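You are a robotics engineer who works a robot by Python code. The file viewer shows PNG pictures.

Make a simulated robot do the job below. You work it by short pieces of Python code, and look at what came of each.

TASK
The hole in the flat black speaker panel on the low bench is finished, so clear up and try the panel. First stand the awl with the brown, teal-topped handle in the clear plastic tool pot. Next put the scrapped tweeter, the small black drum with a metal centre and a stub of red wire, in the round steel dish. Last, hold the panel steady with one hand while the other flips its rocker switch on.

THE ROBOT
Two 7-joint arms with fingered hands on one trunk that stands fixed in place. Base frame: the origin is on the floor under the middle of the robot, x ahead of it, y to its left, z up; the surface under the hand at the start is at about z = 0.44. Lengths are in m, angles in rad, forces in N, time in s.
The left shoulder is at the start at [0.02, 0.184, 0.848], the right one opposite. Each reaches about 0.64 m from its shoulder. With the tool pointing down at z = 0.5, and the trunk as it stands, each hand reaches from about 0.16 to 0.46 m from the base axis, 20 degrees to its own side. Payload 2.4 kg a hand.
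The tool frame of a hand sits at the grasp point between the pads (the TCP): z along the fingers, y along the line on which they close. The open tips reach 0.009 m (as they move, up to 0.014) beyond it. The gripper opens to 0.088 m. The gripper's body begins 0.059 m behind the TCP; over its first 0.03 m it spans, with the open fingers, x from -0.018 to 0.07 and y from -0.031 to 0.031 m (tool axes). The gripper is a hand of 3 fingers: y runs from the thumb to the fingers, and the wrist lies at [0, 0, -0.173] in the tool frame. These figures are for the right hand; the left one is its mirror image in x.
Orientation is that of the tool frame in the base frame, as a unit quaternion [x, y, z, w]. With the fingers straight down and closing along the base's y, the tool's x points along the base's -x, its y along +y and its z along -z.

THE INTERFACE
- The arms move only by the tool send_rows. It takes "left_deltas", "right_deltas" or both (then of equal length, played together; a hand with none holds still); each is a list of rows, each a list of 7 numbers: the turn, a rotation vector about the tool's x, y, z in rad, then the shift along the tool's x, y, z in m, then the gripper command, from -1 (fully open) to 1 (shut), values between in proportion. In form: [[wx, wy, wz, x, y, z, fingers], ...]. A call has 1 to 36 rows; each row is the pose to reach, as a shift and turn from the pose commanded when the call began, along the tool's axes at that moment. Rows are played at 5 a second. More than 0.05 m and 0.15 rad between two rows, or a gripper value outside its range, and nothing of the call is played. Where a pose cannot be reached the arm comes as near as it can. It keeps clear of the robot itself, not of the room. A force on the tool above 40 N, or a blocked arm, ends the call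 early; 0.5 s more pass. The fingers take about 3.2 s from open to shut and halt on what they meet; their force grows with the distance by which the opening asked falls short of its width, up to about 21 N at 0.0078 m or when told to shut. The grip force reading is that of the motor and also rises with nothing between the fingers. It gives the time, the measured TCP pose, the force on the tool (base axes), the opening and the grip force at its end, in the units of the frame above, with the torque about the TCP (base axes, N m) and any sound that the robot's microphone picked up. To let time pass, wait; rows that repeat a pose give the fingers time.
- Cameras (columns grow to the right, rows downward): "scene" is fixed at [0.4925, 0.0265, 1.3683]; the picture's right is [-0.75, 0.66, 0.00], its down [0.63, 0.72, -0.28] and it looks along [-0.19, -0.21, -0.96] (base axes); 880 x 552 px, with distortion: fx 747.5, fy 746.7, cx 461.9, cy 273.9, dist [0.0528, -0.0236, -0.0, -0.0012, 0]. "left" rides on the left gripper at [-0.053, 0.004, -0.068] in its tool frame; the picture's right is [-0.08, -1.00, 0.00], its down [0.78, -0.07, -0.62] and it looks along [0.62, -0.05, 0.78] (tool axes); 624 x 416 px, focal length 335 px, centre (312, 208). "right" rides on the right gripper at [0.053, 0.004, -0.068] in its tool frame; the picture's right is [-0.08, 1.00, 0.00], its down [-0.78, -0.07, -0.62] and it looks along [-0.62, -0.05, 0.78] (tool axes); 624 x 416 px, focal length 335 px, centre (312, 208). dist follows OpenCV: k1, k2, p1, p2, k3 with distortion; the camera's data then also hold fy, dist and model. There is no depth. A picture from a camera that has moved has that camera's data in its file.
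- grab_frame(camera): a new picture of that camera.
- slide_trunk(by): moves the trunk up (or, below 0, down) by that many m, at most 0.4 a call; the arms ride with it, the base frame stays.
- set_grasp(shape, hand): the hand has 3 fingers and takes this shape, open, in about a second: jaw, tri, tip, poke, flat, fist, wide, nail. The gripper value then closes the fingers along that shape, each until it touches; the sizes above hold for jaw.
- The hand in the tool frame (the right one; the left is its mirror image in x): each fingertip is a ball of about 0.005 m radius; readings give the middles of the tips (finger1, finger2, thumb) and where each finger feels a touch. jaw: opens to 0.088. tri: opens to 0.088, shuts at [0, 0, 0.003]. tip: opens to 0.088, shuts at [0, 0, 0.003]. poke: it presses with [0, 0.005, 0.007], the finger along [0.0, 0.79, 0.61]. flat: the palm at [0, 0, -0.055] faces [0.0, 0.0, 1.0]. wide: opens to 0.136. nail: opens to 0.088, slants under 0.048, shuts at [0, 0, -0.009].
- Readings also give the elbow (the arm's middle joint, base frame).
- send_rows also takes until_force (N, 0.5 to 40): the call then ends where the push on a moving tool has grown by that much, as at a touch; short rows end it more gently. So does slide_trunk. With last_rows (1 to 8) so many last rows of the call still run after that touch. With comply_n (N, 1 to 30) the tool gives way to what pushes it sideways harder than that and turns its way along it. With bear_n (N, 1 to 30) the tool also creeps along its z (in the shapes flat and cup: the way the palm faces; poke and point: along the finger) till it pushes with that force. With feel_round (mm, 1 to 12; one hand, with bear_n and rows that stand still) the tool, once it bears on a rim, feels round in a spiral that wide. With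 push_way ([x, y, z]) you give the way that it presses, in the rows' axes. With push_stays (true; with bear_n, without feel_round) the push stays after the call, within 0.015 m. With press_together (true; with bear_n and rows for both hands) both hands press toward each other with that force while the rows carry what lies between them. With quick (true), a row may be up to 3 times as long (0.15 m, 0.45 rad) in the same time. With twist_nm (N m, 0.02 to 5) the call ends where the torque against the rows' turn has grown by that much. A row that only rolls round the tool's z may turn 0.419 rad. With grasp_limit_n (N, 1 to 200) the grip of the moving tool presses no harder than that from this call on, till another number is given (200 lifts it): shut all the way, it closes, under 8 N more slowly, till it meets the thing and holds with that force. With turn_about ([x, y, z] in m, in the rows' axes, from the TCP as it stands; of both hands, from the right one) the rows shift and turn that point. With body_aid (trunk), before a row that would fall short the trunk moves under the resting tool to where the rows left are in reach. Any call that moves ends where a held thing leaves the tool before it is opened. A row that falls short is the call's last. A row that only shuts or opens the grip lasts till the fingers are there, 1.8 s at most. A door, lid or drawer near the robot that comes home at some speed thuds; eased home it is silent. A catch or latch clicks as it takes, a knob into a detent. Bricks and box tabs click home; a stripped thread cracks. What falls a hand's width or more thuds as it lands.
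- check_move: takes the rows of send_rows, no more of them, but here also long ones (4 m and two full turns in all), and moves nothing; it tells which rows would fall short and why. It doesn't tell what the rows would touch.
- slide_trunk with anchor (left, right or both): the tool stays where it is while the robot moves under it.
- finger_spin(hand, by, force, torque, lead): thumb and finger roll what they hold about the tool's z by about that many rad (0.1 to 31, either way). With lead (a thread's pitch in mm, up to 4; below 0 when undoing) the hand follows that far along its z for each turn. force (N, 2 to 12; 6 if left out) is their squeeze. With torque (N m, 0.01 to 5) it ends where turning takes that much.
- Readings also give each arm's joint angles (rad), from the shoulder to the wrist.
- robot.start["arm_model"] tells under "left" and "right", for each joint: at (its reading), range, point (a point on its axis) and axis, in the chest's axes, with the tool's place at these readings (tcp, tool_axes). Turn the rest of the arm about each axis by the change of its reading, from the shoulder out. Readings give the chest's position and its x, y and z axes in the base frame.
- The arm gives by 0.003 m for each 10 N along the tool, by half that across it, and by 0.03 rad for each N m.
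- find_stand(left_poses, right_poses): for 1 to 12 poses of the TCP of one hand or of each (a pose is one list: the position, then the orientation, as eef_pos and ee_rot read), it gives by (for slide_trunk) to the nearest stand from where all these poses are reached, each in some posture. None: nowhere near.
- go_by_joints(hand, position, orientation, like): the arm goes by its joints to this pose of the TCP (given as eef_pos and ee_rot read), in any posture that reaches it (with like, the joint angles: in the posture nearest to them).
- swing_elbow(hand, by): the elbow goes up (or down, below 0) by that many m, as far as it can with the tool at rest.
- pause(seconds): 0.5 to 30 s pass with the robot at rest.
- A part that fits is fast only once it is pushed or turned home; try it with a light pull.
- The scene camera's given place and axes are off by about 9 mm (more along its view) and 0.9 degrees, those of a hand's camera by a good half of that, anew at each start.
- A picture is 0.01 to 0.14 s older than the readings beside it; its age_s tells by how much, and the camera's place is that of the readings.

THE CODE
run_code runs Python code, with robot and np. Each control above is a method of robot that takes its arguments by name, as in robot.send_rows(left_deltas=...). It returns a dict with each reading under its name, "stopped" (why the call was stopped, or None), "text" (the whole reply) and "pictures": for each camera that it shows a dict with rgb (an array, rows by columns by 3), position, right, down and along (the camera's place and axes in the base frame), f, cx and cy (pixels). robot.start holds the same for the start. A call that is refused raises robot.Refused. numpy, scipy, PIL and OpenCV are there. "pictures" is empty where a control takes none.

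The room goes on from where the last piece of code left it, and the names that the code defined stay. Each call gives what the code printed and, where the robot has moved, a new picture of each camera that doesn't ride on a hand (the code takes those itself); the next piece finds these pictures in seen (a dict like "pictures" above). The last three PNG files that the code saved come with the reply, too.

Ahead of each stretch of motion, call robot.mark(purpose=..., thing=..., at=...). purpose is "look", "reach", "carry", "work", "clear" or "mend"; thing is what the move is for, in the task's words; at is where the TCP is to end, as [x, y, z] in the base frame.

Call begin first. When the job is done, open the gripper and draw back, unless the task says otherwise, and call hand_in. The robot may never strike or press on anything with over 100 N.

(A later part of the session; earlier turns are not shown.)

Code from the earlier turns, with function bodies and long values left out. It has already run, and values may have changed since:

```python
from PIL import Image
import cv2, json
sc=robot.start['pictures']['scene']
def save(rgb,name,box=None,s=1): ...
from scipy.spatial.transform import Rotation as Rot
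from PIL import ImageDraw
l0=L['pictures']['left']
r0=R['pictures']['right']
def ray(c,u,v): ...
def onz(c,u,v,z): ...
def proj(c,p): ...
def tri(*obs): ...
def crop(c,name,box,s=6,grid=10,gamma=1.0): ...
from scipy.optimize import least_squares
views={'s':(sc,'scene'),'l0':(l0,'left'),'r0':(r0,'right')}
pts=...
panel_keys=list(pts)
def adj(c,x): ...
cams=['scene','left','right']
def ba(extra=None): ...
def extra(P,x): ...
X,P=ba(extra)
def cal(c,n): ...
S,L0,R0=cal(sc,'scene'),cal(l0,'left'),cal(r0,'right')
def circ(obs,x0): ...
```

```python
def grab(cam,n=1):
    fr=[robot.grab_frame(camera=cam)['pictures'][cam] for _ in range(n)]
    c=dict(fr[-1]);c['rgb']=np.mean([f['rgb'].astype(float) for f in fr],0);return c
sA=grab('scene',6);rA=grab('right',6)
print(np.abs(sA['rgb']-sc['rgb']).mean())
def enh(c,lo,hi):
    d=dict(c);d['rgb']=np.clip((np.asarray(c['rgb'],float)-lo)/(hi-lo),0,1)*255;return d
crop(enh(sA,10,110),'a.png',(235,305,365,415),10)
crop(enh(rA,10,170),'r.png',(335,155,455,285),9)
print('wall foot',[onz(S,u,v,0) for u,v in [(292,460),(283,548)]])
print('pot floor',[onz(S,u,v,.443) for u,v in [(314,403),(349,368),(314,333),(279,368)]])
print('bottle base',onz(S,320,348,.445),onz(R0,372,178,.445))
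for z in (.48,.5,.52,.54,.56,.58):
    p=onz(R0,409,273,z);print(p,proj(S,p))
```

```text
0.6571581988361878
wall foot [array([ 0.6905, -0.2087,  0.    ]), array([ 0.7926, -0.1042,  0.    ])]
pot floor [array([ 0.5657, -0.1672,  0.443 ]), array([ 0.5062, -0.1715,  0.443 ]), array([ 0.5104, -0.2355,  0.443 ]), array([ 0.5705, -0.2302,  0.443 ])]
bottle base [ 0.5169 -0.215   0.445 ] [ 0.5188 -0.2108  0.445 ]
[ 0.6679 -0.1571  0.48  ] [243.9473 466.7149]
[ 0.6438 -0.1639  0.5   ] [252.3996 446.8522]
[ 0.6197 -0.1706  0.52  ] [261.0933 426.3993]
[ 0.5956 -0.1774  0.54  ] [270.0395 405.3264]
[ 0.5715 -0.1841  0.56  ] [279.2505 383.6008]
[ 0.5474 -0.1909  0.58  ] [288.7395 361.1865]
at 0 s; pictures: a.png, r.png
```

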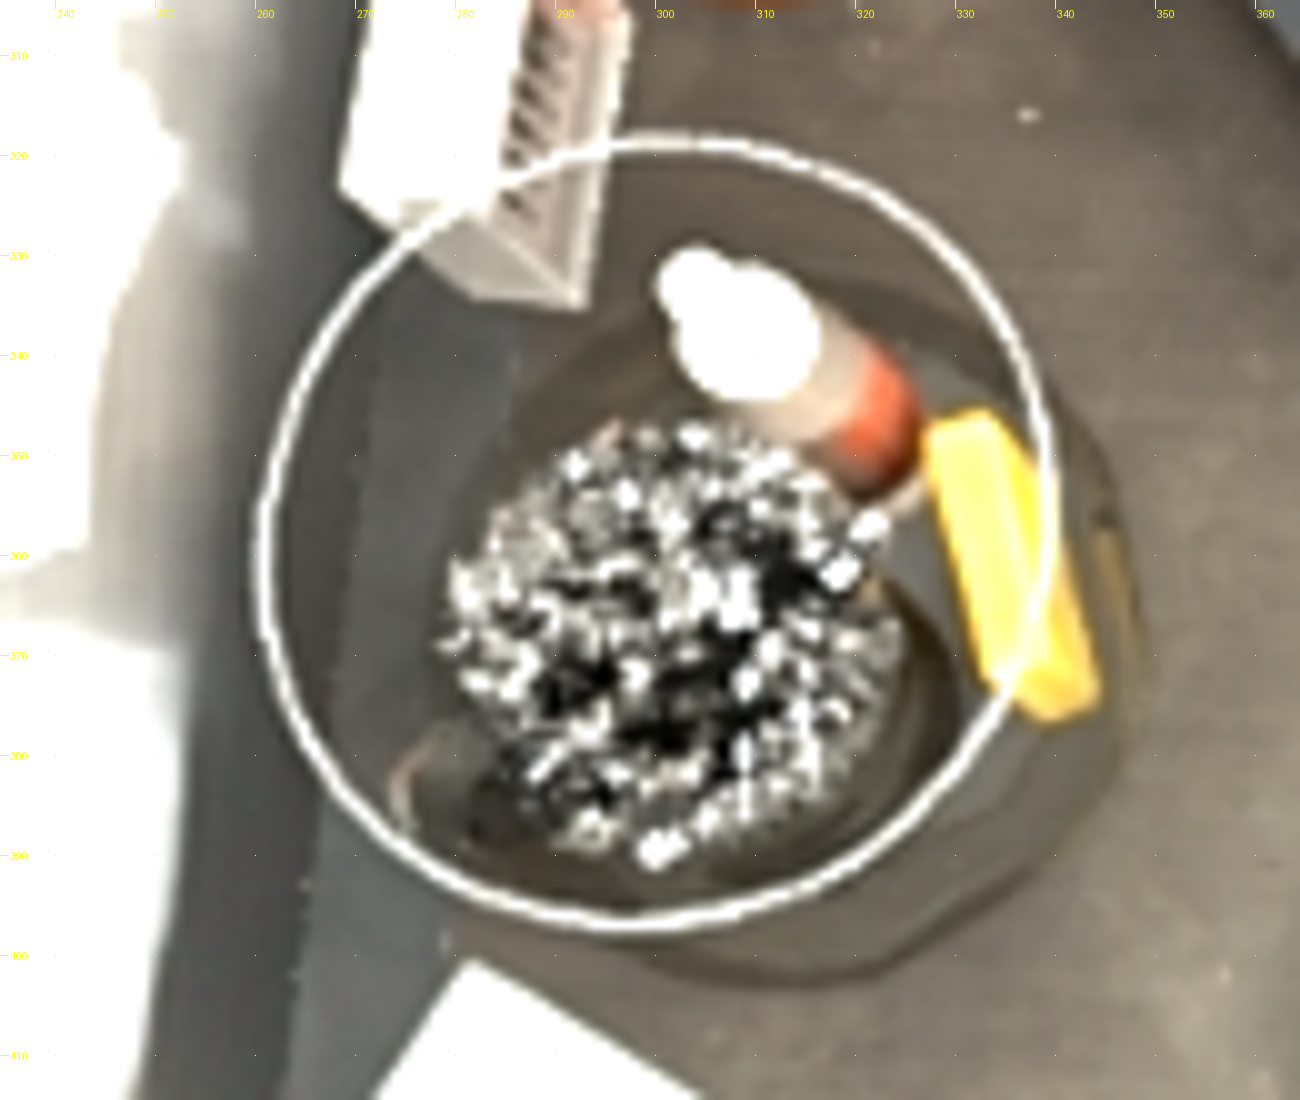

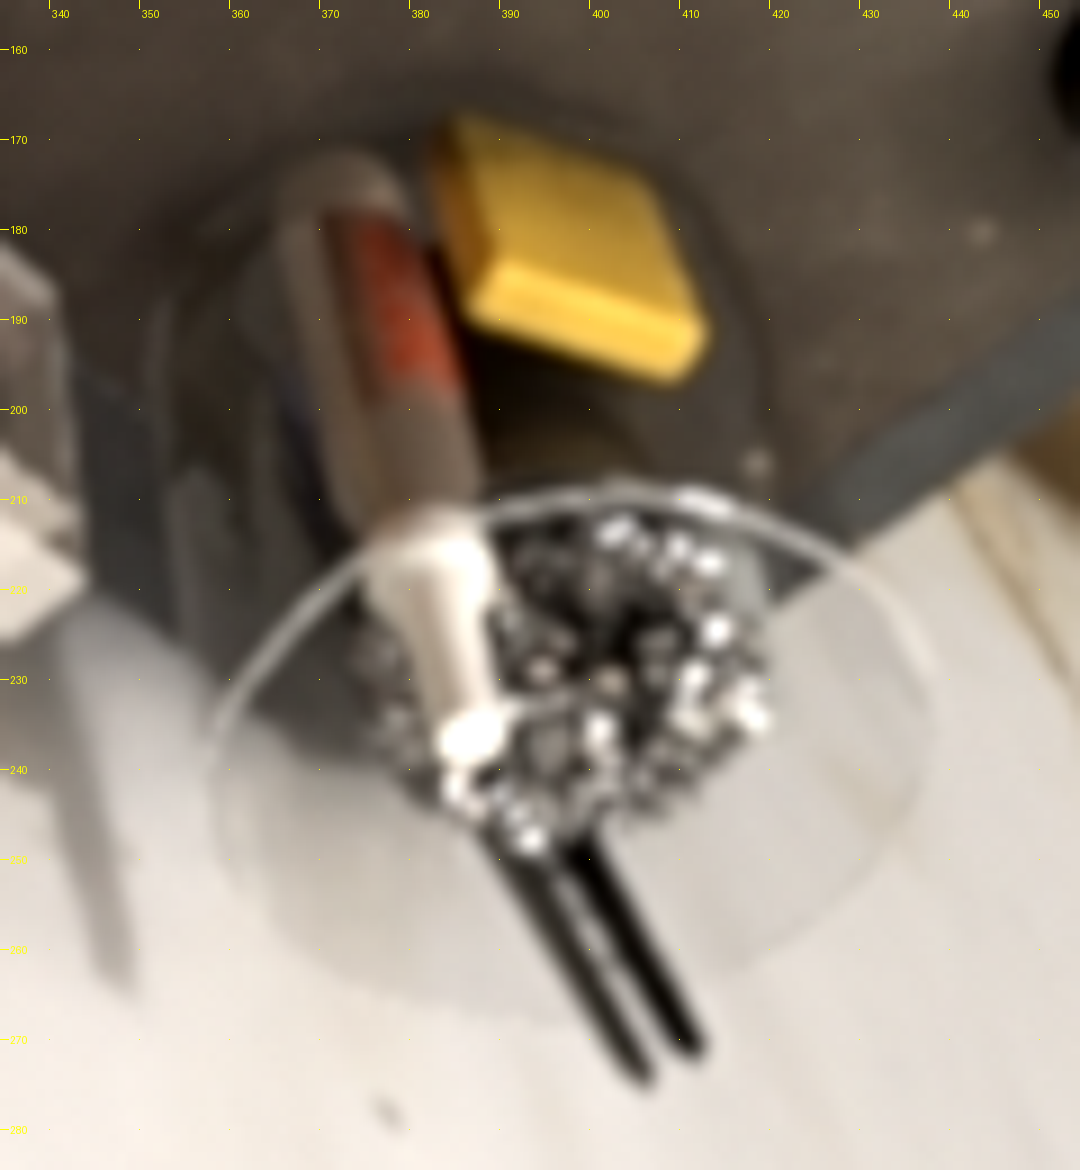

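```python
from scipy.spatial.transform import Slerp, RotationSpline
from scipy.interpolate import CubicSpline, PchipInterpolator
AM=robot.start['arm_model']
def fk(h,q,chest=(0,0.0005,0.848)):
    m=AM[h];Rm=np.eye(3);t=np.zeros(3);js=[]
    for i in range(7):
        p=np.array(m['point'][i]);a=np.array(m['axis'][i]);a/=np.linalg.norm(a)
        js.append(Rm@p+t+chest)
        Ri=Rot.from_rotvec(a*(q[i]-m['at'][i])).as_matrix()
        t=t+Rm@(p-Ri@p);Rm=Rm@Ri
    return Rm@np.array(m['tcp'])+t+chest,Rot.from_matrix(Rm@np.array(m['tool_axes']).T),np.array(js)
def ik(h,p,Rr,q0,chest=(0,0.0005,0.848)):
    rg=np.array(AM[h]['range'])
    def res(q):
        a,b,_=fk(h,q,chest);return np.r_[(a-p)*100,(b*Rr.inv()).as_rotvec()*20,(q-q0)*.1]
    s=least_squares(res,np.clip(q0,rg[:,0]+.031,rg[:,1]-.031),bounds=(rg[:,0]+.03,rg[:,1]-.03));return s.x,np.linalg.norm(s.fun[:6])
D=np.deg2rad
def ori(xaz,tilt):
    # tool x points to azimuth xaz; fingers tilted by tilt toward that azimuth
    x=np.array([np.cos(D(xaz)),np.sin(D(xaz)),0]);z=np.array([0,0,-1.]);c,s=np.cos(D(tilt)),np.sin(D(tilt))
    z2=c*z+s*x;x2=c*x-s*z
    return Rot.from_matrix(np.array([x2,np.cross(z2,x2),z2]).T)
st=dict(robot.start)
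def pose(h): return np.array(st[h+'_eef_pos']),Rot.from_quat(st[h+'_ee_rot'])
def gcmd(w): return float(np.clip(1-2*w/0.088,-1,1))
def torows(p0,R0_,ps,Rs,gs):
    return [[*map(float,(R0_.inv()*r).as_rotvec()),*map(float,R0_.inv().apply(p-p0)),float(g)] for p,r,g in zip(ps,Rs,gs)]
def path(way,v=0.03,w=0.11,nmin=3):
    # smooth path through waypoints (p,R,g), eased at both ends
    ps=np.array([a[0] for a in way]);Rs=Rot.concatenate([a[1] for a in way]);gs=np.array([a[2] for a in way],float)
    seg=[max(np.linalg.norm(ps[i+1]-ps[i])/v,(Rs[i].inv()*Rs[i+1]).magnitude()/w,1e-3) for i in range(len(way)-1)]
    T=np.r_[0,np.cumsum(seg)];fp=PchipInterpolator(T,ps);fr=Slerp(T,Rs)
    n=max(nmin,int(np.ceil(T[-1]))+2)
    sp=np.ones(n)
    for i,f in enumerate((.35,.7)):
        sp[i]=min(sp[i],f);sp[-1-i]=min(sp[-1-i],f)
    t=np.clip(np.cumsum(sp)/sp.sum()*T[-1],0,T[-1])
    return fp(t),fr(t),np.interp(t,T,gs)
print('glue top',tri((S,294,259),(R0,310,211)),'case',tri((S,274.5,293),(R0,316,206)))
Rg=ori(135.3,-20);pg=np.array([0.2655,-0.1217,0.491])
Rp=ori(15,67);pp=np.array([0.537,-0.229,0.56])
Rt=ori(10,30);pt=np.array([0.5036,-0.0946,0.455])
q=np.array(st['right_joint angles'])
for ch in (.848,.79):
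  q=np.array(st['right_joint angles']);cur=(*pose('right'),-1)
  for nm,wp in [('grasp',(pg,Rg,0)),('up',(pg+[0.03,-.02,.1],Rg,0)),('overpot',(pp+[0,0,.09],Rp,0)),('pot',(pp,Rp,0)),('tw',(pt,Rt,0))]:
    ps,Rs,gs=path([cur,wp]);em=0
    for p,r in zip(ps,Rs): q,e=ik('right',p,r,q,(0,0,ch));em=max(em,e)
    print(ch,nm,len(ps),q,round(em,3),fk('right',q,(0,0,ch))[2][[3,5]].ravel());cur=wp
for p,r in ((pg,Rg),(pp,Rp),(pt,Rt)):
    print(robot.find_stand(right_poses=[[*map(float,p),*map(float,r.as_quat())]])['text'])
p0,Rr0=pose('right')
print(robot.check_move(right_deltas=torows(p0,Rr0,[pg-Rg.apply([0,0,.06]),pg,pg+[0.03,-.02,.1],pp+[0,0,.09],pp],[Rg,Rg,Rg,Rp,Rp],[0]*5))['text'])
```

```text
glue top (array([ 0.4717, -0.2849,  0.5617]), [0.0014300454394260787, 0.0014300454394260572]) case (array([ 0.5126, -0.2851,  0.5054]), [0.0022918804891820977, 0.002291880489182197])
0.848 grasp 12 [ 1.8067 -0.3714  0.1749  1.9595  0.9538  0.5062 -1.3148] 0.002 [ 0.241  -0.0932  0.875   0.2234 -0.0801  0.6537]
0.848 up 6 [ 2.269  -0.3714  0.1588  2.1488  1.2621  0.2222 -1.6644] 0.001 [ 0.206  -0.0936  0.9709  0.2534 -0.1001  0.7536]
0.848 overpot 24 [ 1.1355  0.8474  1.72    1.3221  0.4451  0.2619 -0.6105] 0.001 [ 0.1827 -0.3464  0.7768  0.3831 -0.2702  0.7177]
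0.848 pot 5 [ 0.8599  0.6277  1.9475  0.945   0.2305  0.0337 -0.6442] 0.0 [ 0.1837 -0.305   0.7198  0.3831 -0.2702  0.6277]
0.848 tw 8 [ 1.0047 -0.0497  1.6839  0.2269  1.145   0.5225 -1.3198] 0.904 [ 0.222  -0.1464  0.7232  0.4089 -0.1114  0.6078]
0.79 grasp 12 [ 2.0803 -0.3714  0.2545  2.1451  1.0522  0.4358 -1.3818] 0.006 [ 0.2247 -0.0913  0.8758  0.2234 -0.0801  0.6537]
0.79 up 6 [ 2.4764 -0.1339  0.3188  2.2257  1.755   0.4115 -2.2708] 0.002 [ 0.185  -0.1442  0.9606  0.2534 -0.1001  0.7536]
0.79 overpot 24 [ 2.0035  0.6207  0.4455  1.4424  2.4997 -0.3387 -1.8257] 0.0 [ 0.2123 -0.3142  0.8532  0.3831 -0.2702  0.7177]
0.79 pot 5 [ 1.648   0.5797  0.5616  1.2208  2.3136 -0.4518 -1.7136] 0.0 [ 0.2287 -0.3036  0.7842  0.3831 -0.2702  0.6277]
0.79 tw 8 [ 1.5113 -0.1464  0.0885  0.7753  2.8323  0.2224 -1.3463] 0.001 [ 0.2542 -0.1471  0.7502  0.4184 -0.1096  0.6049]
by: 0.0
by: 0.0
by: None
every row is in reach
right fingertips at the last pose, as now bent (base frame): [[0.557, -0.275, 0.567], [0.551, -0.276, 0.552], [0.528, -0.18, 0.56]]
at 0 s; pictures: scene
```

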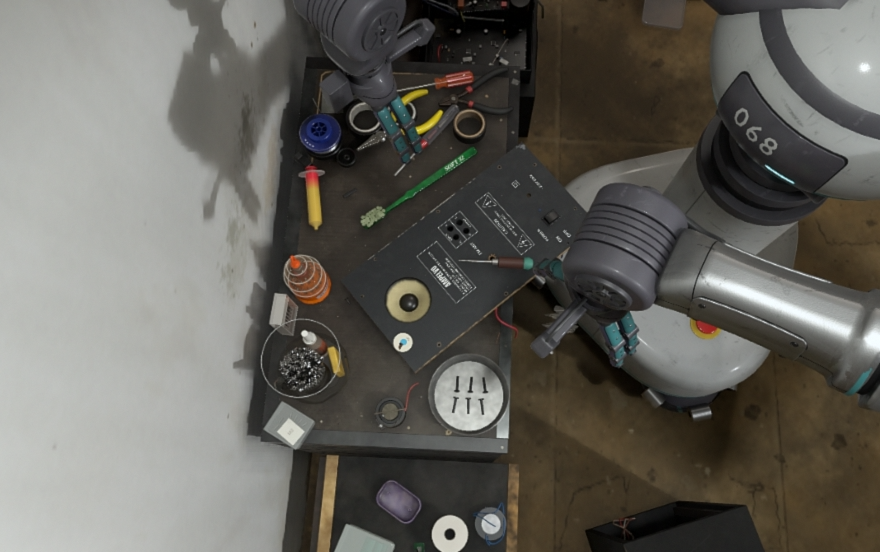

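```python
def PL(p,r): return [*map(float,p),*map(float,r.as_quat())]
for az in (-20,10,30):
    print(az,[(t,robot.find_stand(right_poses=[PL(pt,ori(az,t))])['by']) for t in (25,30,35,40,45,55)])
print('dish',[(t,robot.find_stand(right_poses=[PL([.428,-.046,.46],ori(18,t))])['by']) for t in (0,10,20,30,40)])
print('hold R',[(t,robot.find_stand(right_poses=[PL([.34,-.19,.485],ori(30,t))])['by']) for t in (0,10,20)])
print('switch L',[(az,robot.find_stand(left_poses=[PL([.198,-.139,.49],ori(az,-10))])['by']) for az in (90,135,180,225)])
print('awl L',robot.find_stand(left_poses=[PL(pg,Rg)])['by'])
for t in (25,30,35,40):
    print(t,robot.check_move(right_deltas=torows(p0,Rr0,[pg+[0.03,-.02,.1],pp+[0,0,.09],pt+[0,0,.1],pt],[Rg,Rp,ori(10,t),ori(10,t)],[0]*5))['text'])
```

```text
-20 [(25, None), (30, None), (35, None), (40, None), (45, None), (55, None)]
10 [(25, None), (30, None), (35, None), (40, None), (45, None), (55, None)]
30 [(25, None), (30, None), (35, None), (40, None), (45, None), (55, None)]
dish [(0, None), (10, None), (20, 0.0), (30, 0.0), (40, 0.0)]
hold R [(0, 0.0), (10, 0.0), (20, 0.0)]
switch L [(90, 0.0), (135, 0.0), (180, 0.0), (225, None)]
awl L 0.0
25 right hand would fall short: row 4 (row 4: the arm is stretched; short by 0.04 m and 0.0 rad; the last pose is in reach with the trunk moved by -0.05 m; with body_aid the robot looks for a place from which the rows are in reach)
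right fingertips at the last pose, as now bent (base frame): [[0.522, -0.142, 0.456], [0.508, -0.144, 0.449], [0.497, -0.045, 0.453]]
30 right hand would fall short: row 4 (row 4: the arm is stretched; short by 0.02 m and 0.0 rad; the last pose is in reach with the trunk moved by -0.05 m; with body_aid the robot looks for a place from which the rows are in reach)
right fingertips at the last pose, as now bent (base frame): [[0.522, -0.142, 0.456], [0.508, -0.144, 0.448], [0.497, -0.045, 0.453]]
35 right hand would fall short: row 4 (row 4: the arm is stretched; short by 0.006 m and 0.0 rad; the last pose is in reach with the trunk moved by -0.05 m; with body_aid the robot looks for a place from which the rows are in reach)
right fingertips at the last pose, as now bent (base frame): [[0.522, -0.142, 0.457], [0.509, -0.144, 0.448], [0.498, -0.045, 0.453]]
40 every row is in reach
right fingertips at the last pose, as now bent (base frame): [[0.522, -0.142, 0.458], [0.51, -0.144, 0.448], [0.498, -0.045, 0.453]]
at 0 s; pictures: scene
```

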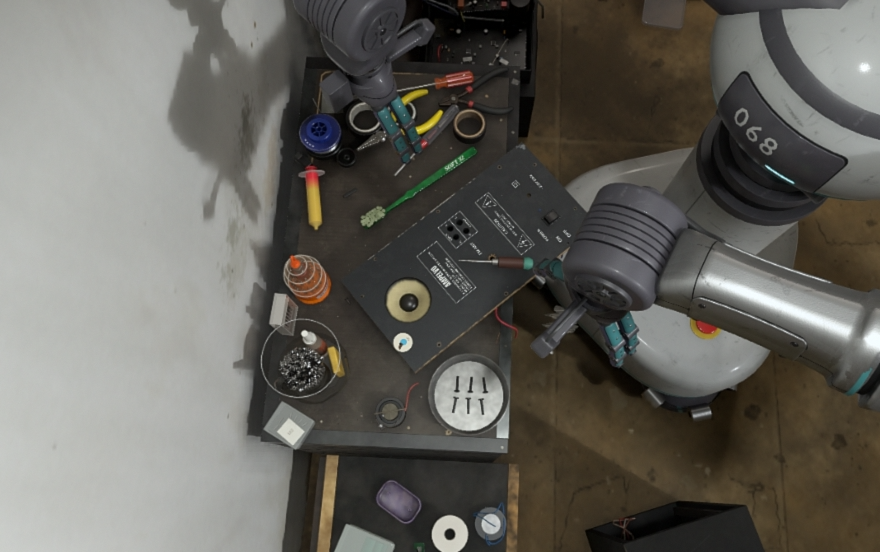

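```python
cmd={h:[*pose(h),-1.] for h in('left','right')}
def upd(r,show=('right',)):
    st.update({k:v for k,v in r.items() if k!='pictures'})
    print('t',r.get('time_s'),'stopped:',r['stopped'])
    for ln in r['text'].split('\n'):
        if ln.startswith(('left_','right_')):
            if ln.split('_')[0] in show and not any(k in ln for k in('shape','torque')): print('  ',ln)
        elif not ln.startswith(('time_s','chest axes','trunk travel')): print('  ',ln)
def rowsfor(h,way,**k):
    ps,Rs,gs=path([tuple(cmd[h])]+way,**k);return torows(cmd[h][0],cmd[h][1],ps,Rs,gs)
def go(h,way,pk={},check=True,**kw):
    rows=rowsfor(h,way,**pk)
    if check:
        t=robot.check_move(**{h+'_deltas':rows})['text']
        if 'every row is in reach' not in t: print(t);raise RuntimeError('not in reach')
    r=robot.send_rows(**{h+'_deltas':rows},**kw);upd(r,(h,))
    if r['stopped']: cmd[h]=[*pose(h),way[-1][2]]
    else:
        cmd[h]=[np.array(way[-1][0],float),way[-1][1],way[-1][2]]
        p,q=pose(h);print('   rows',len(rows),'err',p-cmd[h][0],(q*cmd[h][1].inv()).as_rotvec())
    return r
E=np.array([0.253,-0.1092,0.485]);d=np.array([0.709,-0.705,0])
th=E+0.018*d;th[2]=0.4778+0.005+0.008*np.sin(D(20))+0.0007
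pg=th-Rg.apply([0,0,0.0057]);print(pg)
pre=pg-Rg.apply([0,0,0.04])
robot.mark(purpose='reach',thing='awl with the brown, teal-topped handle',at=[float(a) for a in pg])
r=go('right',[(pg-Rg.apply([0,0,0.085])+[0.005,-0.008,0],Rg,gcmd(.034)),(pre,Rg,gcmd(.032))])
r1=grab('right',3);R1=cal(r1,'right')
def overlay(c,name,ps,box=None,s=2,gamma=.75):
    rgb=(255*(np.asarray(c['rgb'],float)/255)**gamma).astype(np.uint8)
    im=Image.fromarray(rgb);box=box or (0,0,im.width,im.height);im=im.crop(box);im=im.resize((im.width*s,im.height*s),Image.BICUBIC);dr=ImageDraw.Draw(im)
    for p in ps:
        u,v=(proj(c,p)-box[:2]+.5)*s;dr.ellipse([u-2,v-2,u+2,v+2],fill=(255,0,0))
    im.save(name)
def tips(h):
    p,q=pose(h);return p+q.apply(np.array(st[h+'_fingertips']))
overlay(R1,'r.png',[P[k] for k in panel_keys]+[E,P['awltip'],*tips('right')])
```

```text
[ 0.2644 -0.1205  0.4916]
t 4.3 stopped: None
   right_eef_pos: [0.2532, -0.1119, 0.5289]
   right_ee_rot: [0.375, 0.91, -0.065, 0.161]
   right_force: [0.0, 0.1, -0.3]
   right_grip_width: 0.0305
   right_grip_force: 0.0
   right_fingertips: [[0.0081, 0.0215, 0.0034], [-0.0078, 0.0216, 0.0041], [-0.0001, -0.022, 0.0026]]
   right_joint angles: [1.908, -0.173, 0.401, 2.117, -2.068, -0.724, 1.613]
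   right_elbow: [0.2493, -0.1334, 0.9002]
   right joints allow a turn about the tool's z of: [2.618, -4.712]
   chest position: [0.0, 0.0006, 0.8477]
   rows 12 err [-0.0015 -0.001  -0.0003] [ 0.0016 -0.0018 -0.0012]
at 5 s; pictures: scene, r.png
```

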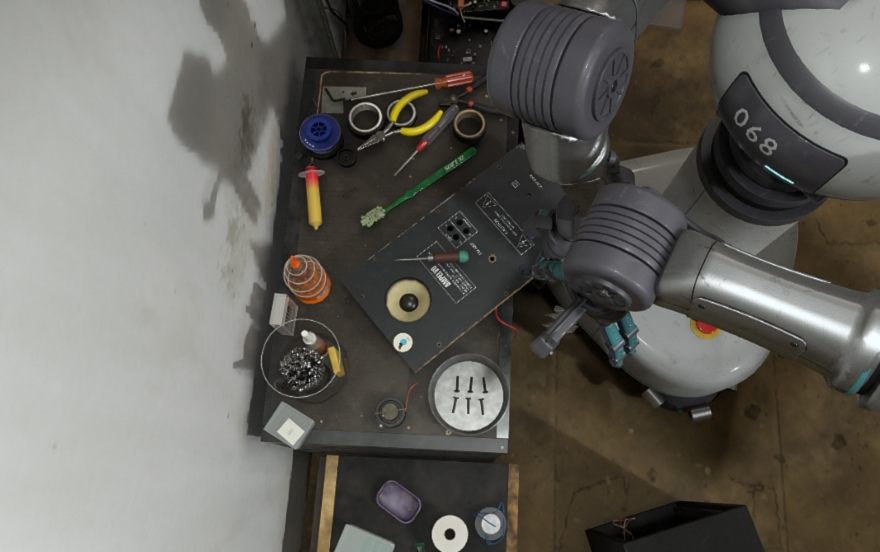

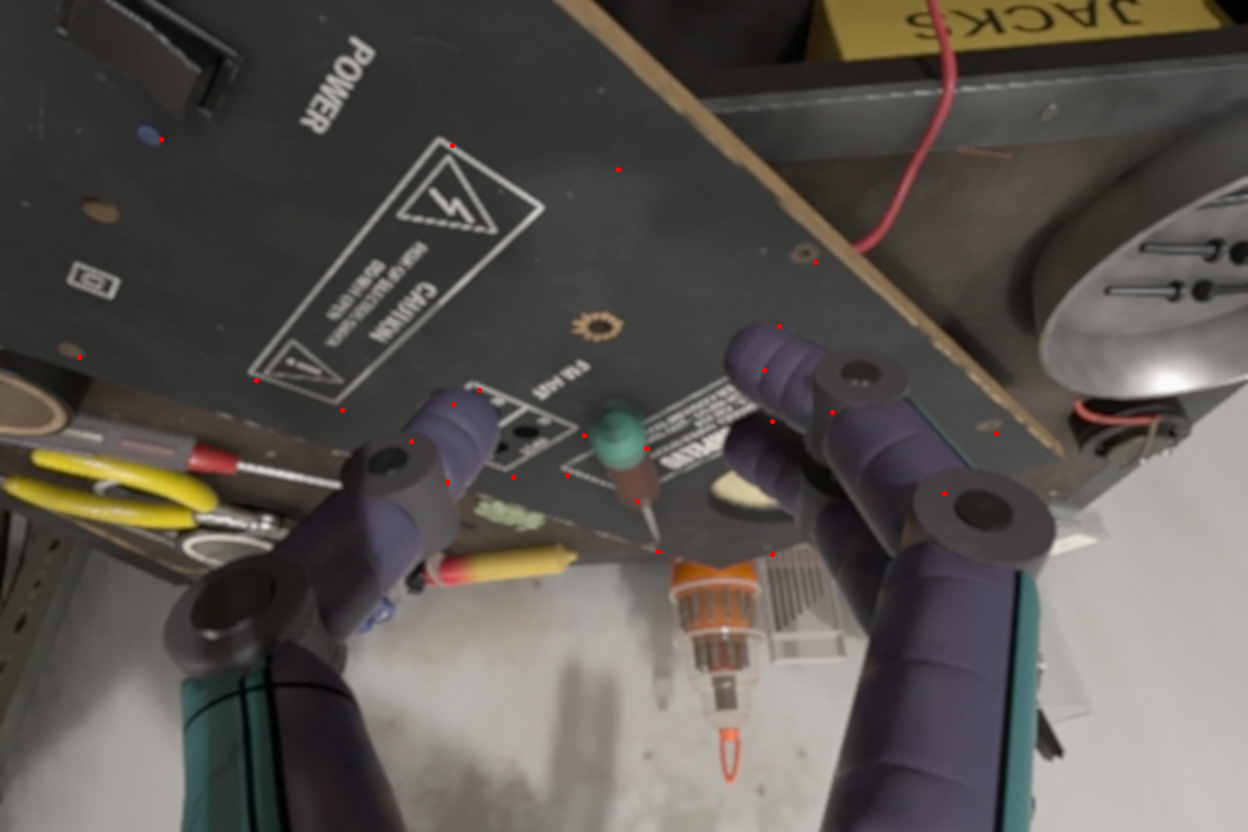

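```python
s1=grab('scene',2);r1b=grab('right',2)
print(np.abs(s1['rgb']-seen['scene']['rgb'])[240:280,380:480].max(),np.abs(r1b['rgb']-r1['rgb'])[190:280,280:340].max())
crop(s1,'a.png',(380,215,510,310),9,gamma=.7)
crop(r1,'r.png',(220,140,430,300),6,gamma=.7)
save(np.clip(np.abs(s1['rgb']-sA['rgb'])*4,0,255),'b.png',(240,40,640,470),2.5)
```

```text
3.5 27.5
at 5 s; pictures: a.png, r.png, b.png
```

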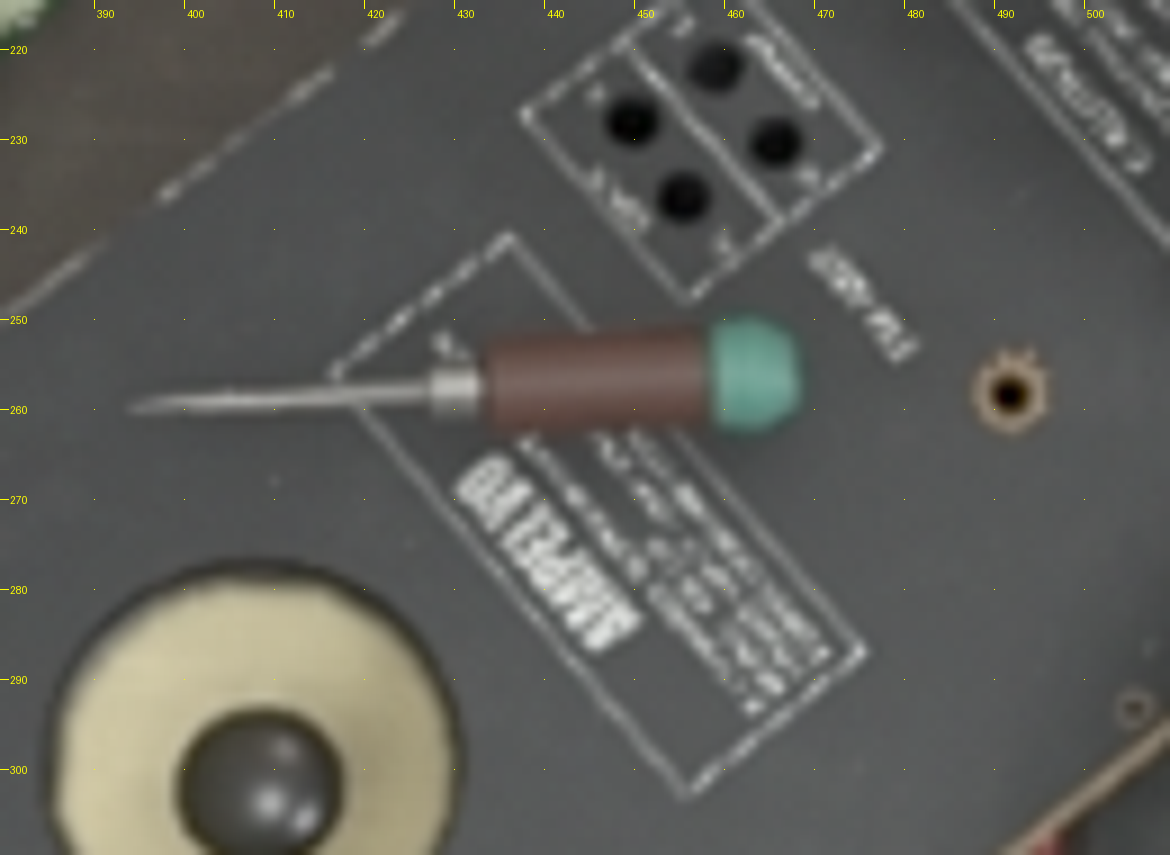

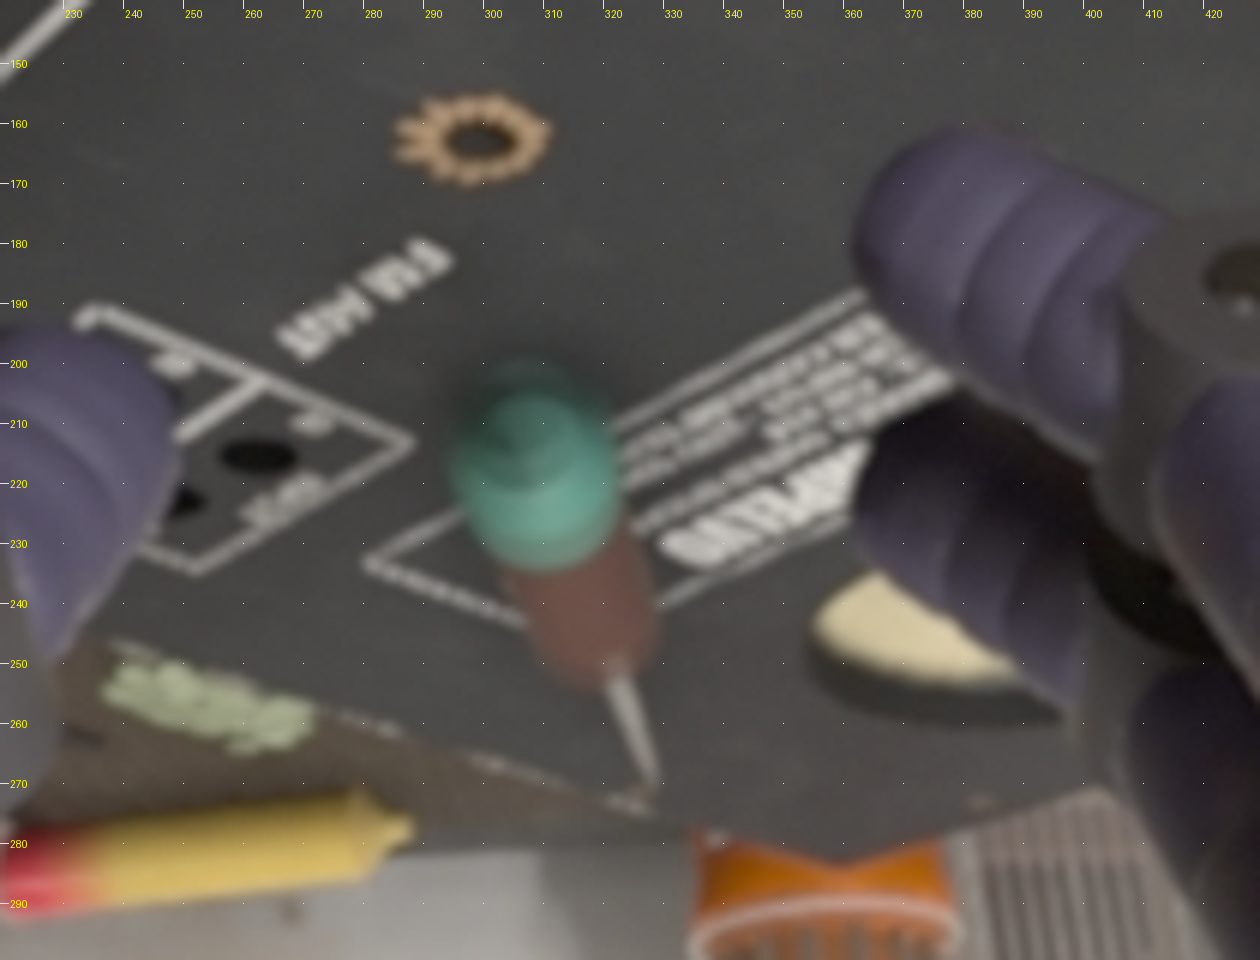

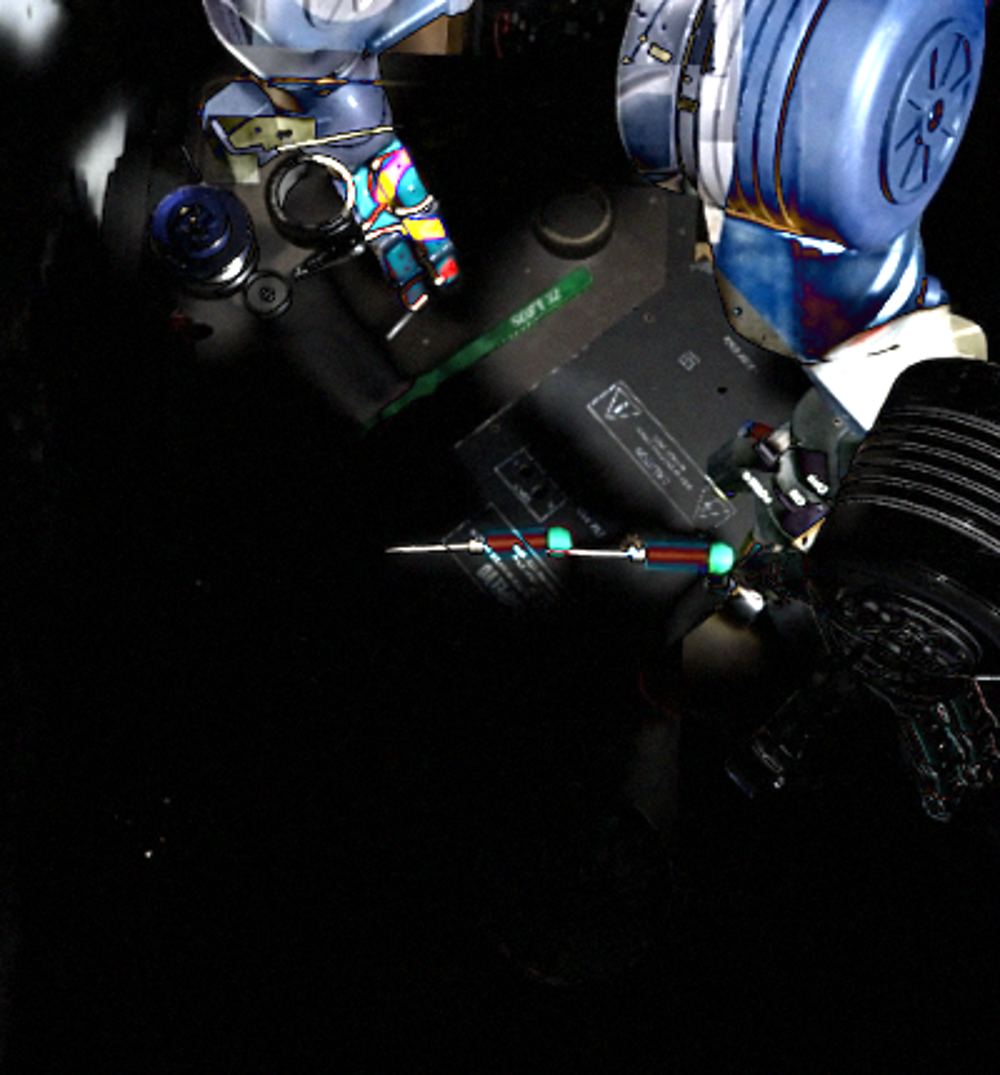

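```python
def gray(c): return cv2.cvtColor(np.asarray(c['rgb']).astype(np.uint8),cv2.COLOR_RGB2GRAY)
f1={'c4':(220.2,69.3),'c1':(167.8,200.8),'c2':(124.3,186.3),'i3':(235,191),'i4':(288,213),'i1':(252,234.5),'A':(280,233.3),'h4':(401.8,126.8),'h7':(493.8,212.3),'h1':(35.3,174.8),'led':(74.3,67.3),'h8':(383,273),'hole':(299.3,162.7),'c3':(271.2,103.2),'end2':(306,213.5),'tip2':(328.5,271)}
a=np.array(list(f1.values()),np.float32);b,_,_=cv2.calcOpticalFlowPyrLK(gray(r1),gray(r1b),a,None)
print((b-a).mean(0),r1['position'],r1b['position'])
pts['hole']={'s':(491.8,258.4)};pts['c3']={'s':(521,254.3)};pts['end2']={'s':(468.3,256)};pts['tip2']={'s':(393.7,259.8)};panel_keys+=['hole','c3']
views['r1']=(r1b,'right')
for k,uv in zip(f1,b): pts[k]['r1']=tuple(map(float,uv))
X,P=ba(extra)
S,L0,R0,R1=cal(sc,'scene'),cal(l0,'left'),cal(r0,'right'),cal(r1b,'right')
for k in list(f1)+['b1','bottle']: print(k,P[k],proj(R1,P[k])-pts[k]['r1'] if 'r1' in pts[k] else '')
print([proj(R1,t) for t in tips('right')],[proj(r1b,t) for t in tips('right')])
zp=P['A'][2]
print(onz(S,468.3,256,zp+.0072),onz(S,458.2,256.3,zp+.007),onz(S,433,257.5,zp+.007),onz(S,393.7,259.8,zp+.006))
```

```text
[-0.      0.0435] [ 0.2058 -0.059   0.575 ] [ 0.2058 -0.059   0.575 ]
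cost 66.79303620716114 254
[[-0.0129  0.0034  0.0146  0.002   0.0013 -0.0155]
 [-0.006   0.0001 -0.0067 -0.0003 -0.0018  0.003 ]
 [-0.003  -0.002  -0.0063  0.0021 -0.0032 -0.0062]]
c4 [ 0.2282 -0.1258  0.4753] [-0.3215 -0.0404]
c1 [ 0.2456 -0.2194  0.4745] [-0.3066  0.3662]
c2 [ 0.2233 -0.2185  0.4749] [-0.1938 -0.1345]
i3 [ 0.2695 -0.188   0.4745] [0.0308 0.1976]
i4 [ 0.3057 -0.1894  0.4742] [-0.0423  0.3522]
i1 [ 0.3041 -0.2262  0.474 ] [0.402  0.1116]
A [ 0.3174 -0.2137  0.4741] [-0.0933  0.2209]
h4 [ 0.2993 -0.103   0.4747] [-0.151   0.1303]
h7 [ 0.4043 -0.1113  0.4737] [0.0718 0.2989]
h1 [ 0.1883 -0.2344  0.4749] [ 0.1584 -0.0243]
led [ 0.1908 -0.1554  0.4755] [ 0.1936 -0.5713]
h8 [ 0.4348 -0.2219  0.473 ] [0.1158 0.5786]
hole [ 0.281  -0.1482  0.4746] [0.0029 0.0886]
c3 [ 0.2501 -0.1271  0.475 ] [-0.2214  0.0621]
end2 [ 0.3028 -0.1689  0.4853] [ 0.8765 -0.3396]
tip2 [ 0.3753 -0.2286  0.4822] [ 0.6025 -0.2334]
b1 [ 0.5314 -0.1148  0.4373] 
bottle [ 0.5156 -0.2099  0.5534] 
[array([384.3316, 174.5153]), array([381.3768, 218.9927]), array([227.3701, 210.7303])] [array([397.3979, 159.1833]), array([392.9897, 208.4794]), array([228.4773, 200.2183])]
[ 0.3024 -0.1692  0.4813] [ 0.3121 -0.1775  0.4811] [ 0.3367 -0.1977  0.4811] [ 0.3752 -0.2289  0.4801]
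at 5 s; pictures: none, as the robot has not moved
```

```python
def mosaic(names,out):
    ims=[Image.open(n) for n in names];W=sum(i.width for i in ims);H=max(i.height for i in ims)
    m=Image.new('RGB',(W,H));x=0
    for i in ims: m.paste(i,(x,0));x+=i.width
    m.save(out)
crop(enh(rA,10,150),'t1.jpg',(95,185,175,265),8);crop(enh(rA,10,150),'t2.jpg',(445,140,525,250),8);mosaic(['t1.jpg','t2.jpg'],'a.png')
crop(enh(r1b,10,150),'t1.jpg',(185,180,265,260),8);crop(enh(r1b,10,150),'t2.jpg',(350,150,430,260),8);mosaic(['t1.jpg','t2.jpg'],'b.png')
crop(enh(r1b,0,110),'r.png',(10,0,150,90),9)
```

```text
at 5 s; pictures: a.png, b.png, r.png
```

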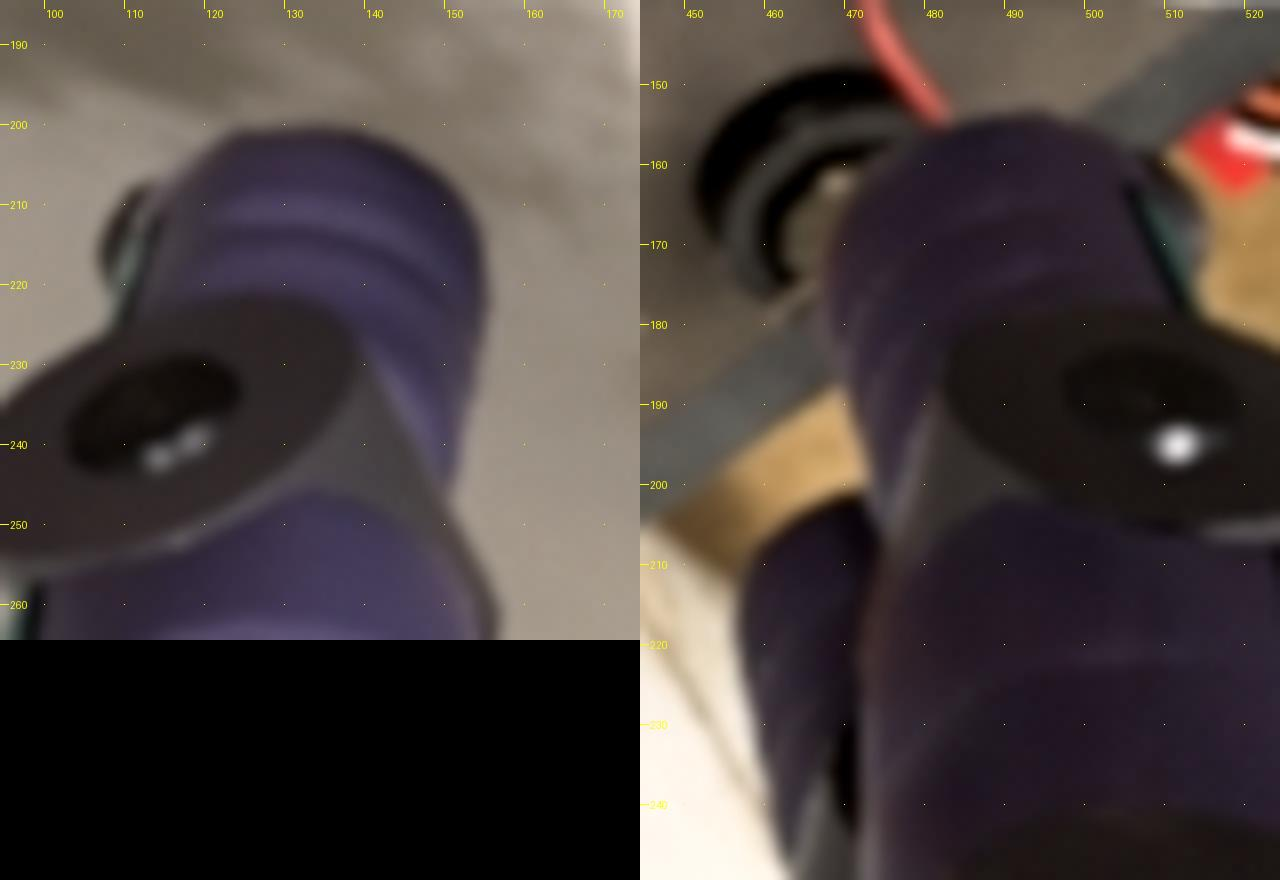

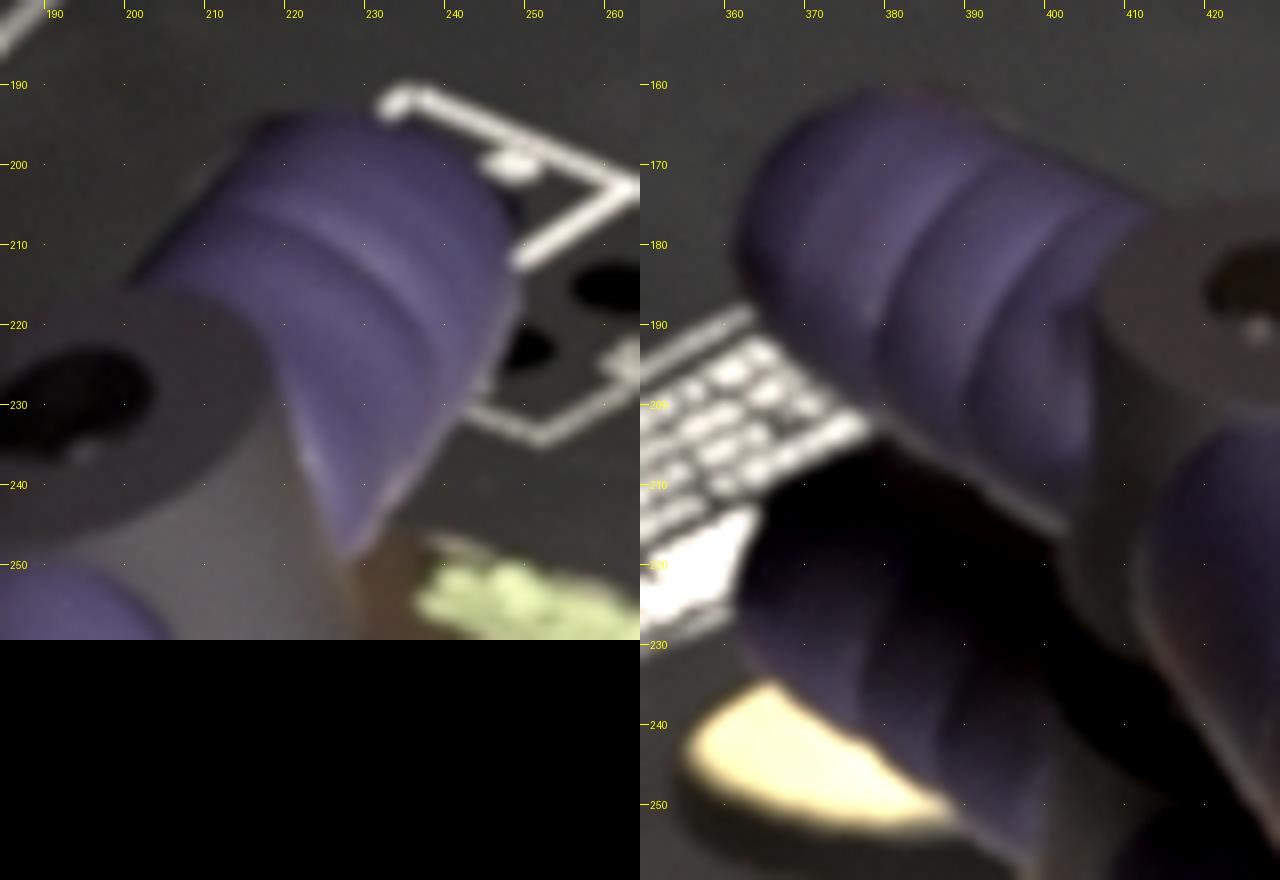

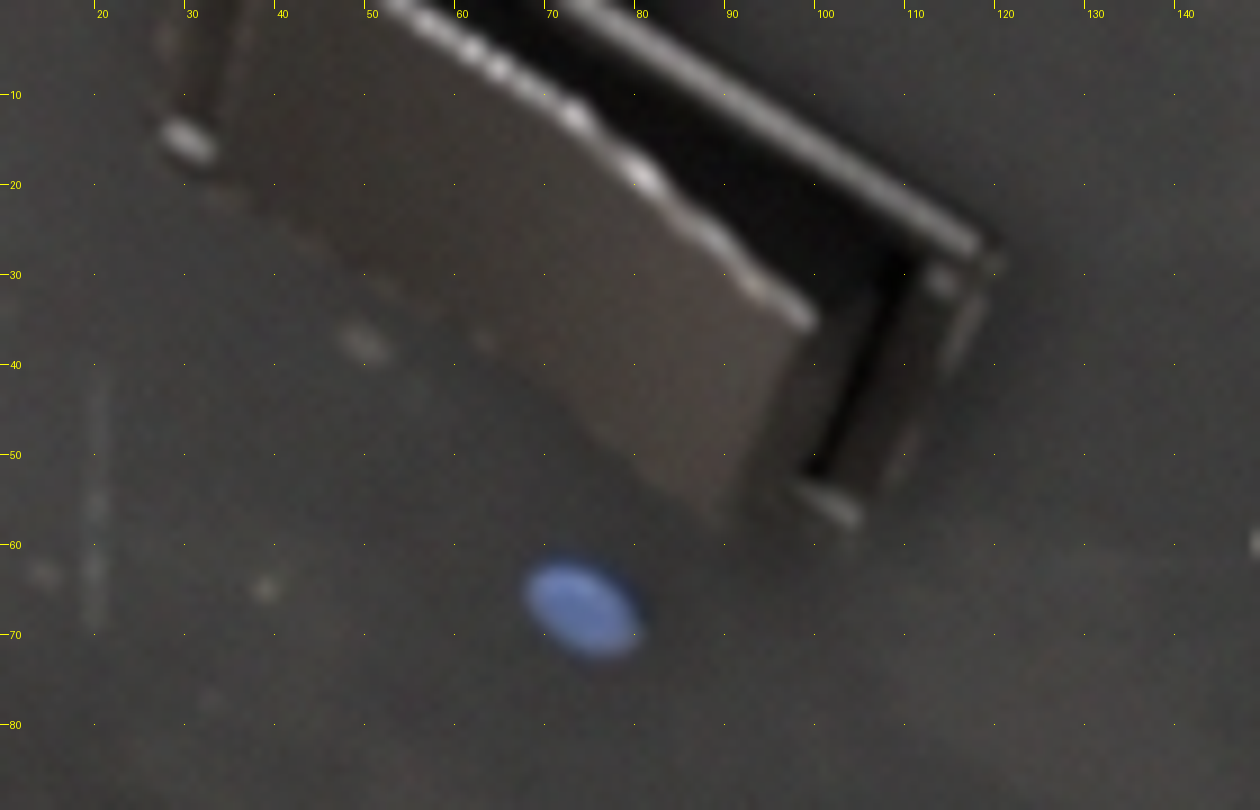

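```python
pS=np.array(robot.start['right_eef_pos']);RS=Rot.from_quat(robot.start['right_ee_rot'])
p1,Rq1=pose('right')
for c,p_,r_ in((r0,pS,RS),(r1b,p1,Rq1)):
    print(r_.inv().apply(c['position']-p_),r_.inv().apply(c['right']),r_.inv().apply(c['along']))
c=l0;print(RS.inv().apply(c['position']-robot.start['left_eef_pos']))
edges=[('r0',pS+RS.apply([0,-.05,.003]),[(133,200.3),(145,203.5),(153,211),(155.6,221)]),
('r0',pS+RS.apply([.008,.049,.003]),[(492,153.6),(478,157.5),(470.5,164.5),(467.5,174)]),
('r0',pS+RS.apply([-.008,.049,.003]),[(470,201.3),(460,207.5),(456.5,218)]),
('r1',p1+Rq1.apply([0,-.022,.003]),[(228,193),(240,196.5),(248,205),(249.5,214)]),
('r1',p1+Rq1.apply([.008,.0215,.0035]),[(381,160.3),(368,166.3),(361.3,180),(366,192.5)]),
('r1',p1+Rq1.apply([-.008,.0215,.0035]),[(365,212.5),(361.3,223),(365,234)])]
def extra2(P,x):
    r=extra(P,x)
    for v,c,uvs in edges:
        cc=adj(views[v][0],x[12:18])
        for uv in uvs:
            o,dd=ray(cc,*uv);r.append((np.linalg.norm(np.cross(c-o,dd))-0.0055)/0.001)
    return r
pts['end2']['r1']=(306,209.5)
X,P=ba(extra2)
print(np.array(extra2(P,np.r_[X['scene'],X['left'],X['right']])[-22:]))
S,L0,R0,R1=cal(sc,'scene'),cal(l0,'left'),cal(r0,'right'),cal(r1b,'right')
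for k in list(f1)+['b1','bottle']: print(k,P[k],proj(R1,P[k])-pts[k]['r1'] if 'r1' in pts[k] else '')
zp=P['A'][2]
print(onz(S,468.3,256,zp+.0072),onz(S,458.2,256.3,zp+.007),onz(S,433,257.5,zp+.007),onz(S,393.7,259.8,zp+.006))
```

```text
[ 0.0503  0.0043 -0.0693] [-0.086   0.9963  0.0002] [-0.6188 -0.0535  0.7837]
[ 0.0509  0.0043 -0.0676] [-0.0845  0.9964 -0.0007] [-0.6189 -0.052   0.7838]
[-0.0525  0.0042 -0.0703]
cost 70.41061500708072 276
[[-0.0133  0.0036  0.0162  0.0023  0.0014 -0.0157]
 [-0.0052 -0.0007 -0.0054 -0.0008 -0.0021  0.0038]
 [-0.006  -0.0021 -0.0048  0.0019 -0.0053 -0.0062]]
[-0.7842 -0.8292 -0.4023  0.213  -1.3771 -0.8362 -0.2152  0.3157 -0.5389
 -0.0298  0.2204  0.9625  0.8936  0.8001  0.4324  0.0587  0.4072  0.6218
  0.1703  0.9038  0.5468 -0.1666]
c4 [ 0.2277 -0.1253  0.4736] [-0.3037 -0.0256]
c1 [ 0.2451 -0.2192  0.473 ] [-0.2912  0.3534]
c2 [ 0.2227 -0.2181  0.4733] [-0.2028 -0.127 ]
i3 [ 0.269  -0.1878  0.4729] [0.0688 0.1788]
i4 [ 0.3052 -0.1892  0.4727] [0.0083 0.2999]
i1 [ 0.3037 -0.226   0.4726] [0.45   0.0385]
A [ 0.317  -0.2135  0.4726] [-0.0803  0.1286]
h4 [ 0.299  -0.1026  0.4731] [-0.0972  0.1361]
h7 [ 0.4042 -0.1111  0.4724] [0.0649 0.2029]
h1 [ 0.1876 -0.234   0.4733] [0.099  0.0085]
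led [ 0.1902 -0.1549  0.4738] [ 0.147  -0.5404]
h8 [ 0.4345 -0.2218  0.4718] [0.0802 0.3878]
hole [ 0.2805 -0.1479  0.473 ] [0.0439 0.0783]
c3 [ 0.2496 -0.1266  0.4734] [-0.1864  0.0668]
end2 [ 0.3021 -0.1688  0.4809] [ 0.2541 -0.0989]
tip2 [ 0.3749 -0.2284  0.4811] [ 0.6652 -0.2581]
b1 [ 0.5315 -0.1147  0.4363] 
bottle [ 0.5155 -0.2099  0.5522] 
[ 0.302  -0.1689  0.4798] [ 0.3117 -0.1772  0.4796] [ 0.3363 -0.1974  0.4796] [ 0.3749 -0.2288  0.4786]
at 5 s; pictures: none, as the robot has not moved
```

```python
E=np.array([0.302,-0.1689,0.480]);d=np.array([0.774,-0.633,0]);zp=0.4728
Rg=ori(140.7,-17)
th=E+0.021*d;th[2]=zp+0.0055+0.008*np.sin(D(17))
pg=th-Rg.apply([0,0,0.003]);print(pg)
robot.mark(purpose='reach',thing='awl with the brown, teal-topped handle',at=[float(a) for a in pg])
r=go('right',[(pg-Rg.apply([0,0,0.028])-0.012*d,Rg,gcmd(.032)),(pg-Rg.apply([0,0,0.016]),Rg,gcmd(.032))],pk=dict(v=.022))
r2=grab('right',2);R2=cal(r2,'right')
overlay(R2,'r.png',[P[k] for k in panel_keys if (P[k]-R2['position'])@R2['along']>0.01]+[E,P['tip2'],*tips('right')])
```

```text
[ 0.3176 -0.1816  0.4835]
t 6.6 stopped: None
   right_eef_pos: [0.314, -0.1793, 0.5021]
   right_ee_rot: [0.333, 0.931, -0.049, 0.14]
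   right_force: [0.2, 0.3, 0.0]
   right_grip_width: 0.0308
   right_grip_force: 0.0
   right_fingertips: [[0.0081, 0.0215, 0.0034], [-0.0078, 0.0216, 0.0041], [-0.0001, -0.022, 0.0026]]
   right_joint angles: [1.836, 0.009, 0.161, 1.876, -2.215, -0.44, 1.353]
   right_elbow: [0.2593, -0.1807, 0.8843]
   right joints allow a turn about the tool's z of: [3.142, -5.236]
   chest position: [0.0, 0.0006, 0.8477]
   rows 7 err [ 0.     -0.0006  0.0033] [ 0.0009 -0.0021 -0.0008]
at 7 s; pictures: scene, r.png
```

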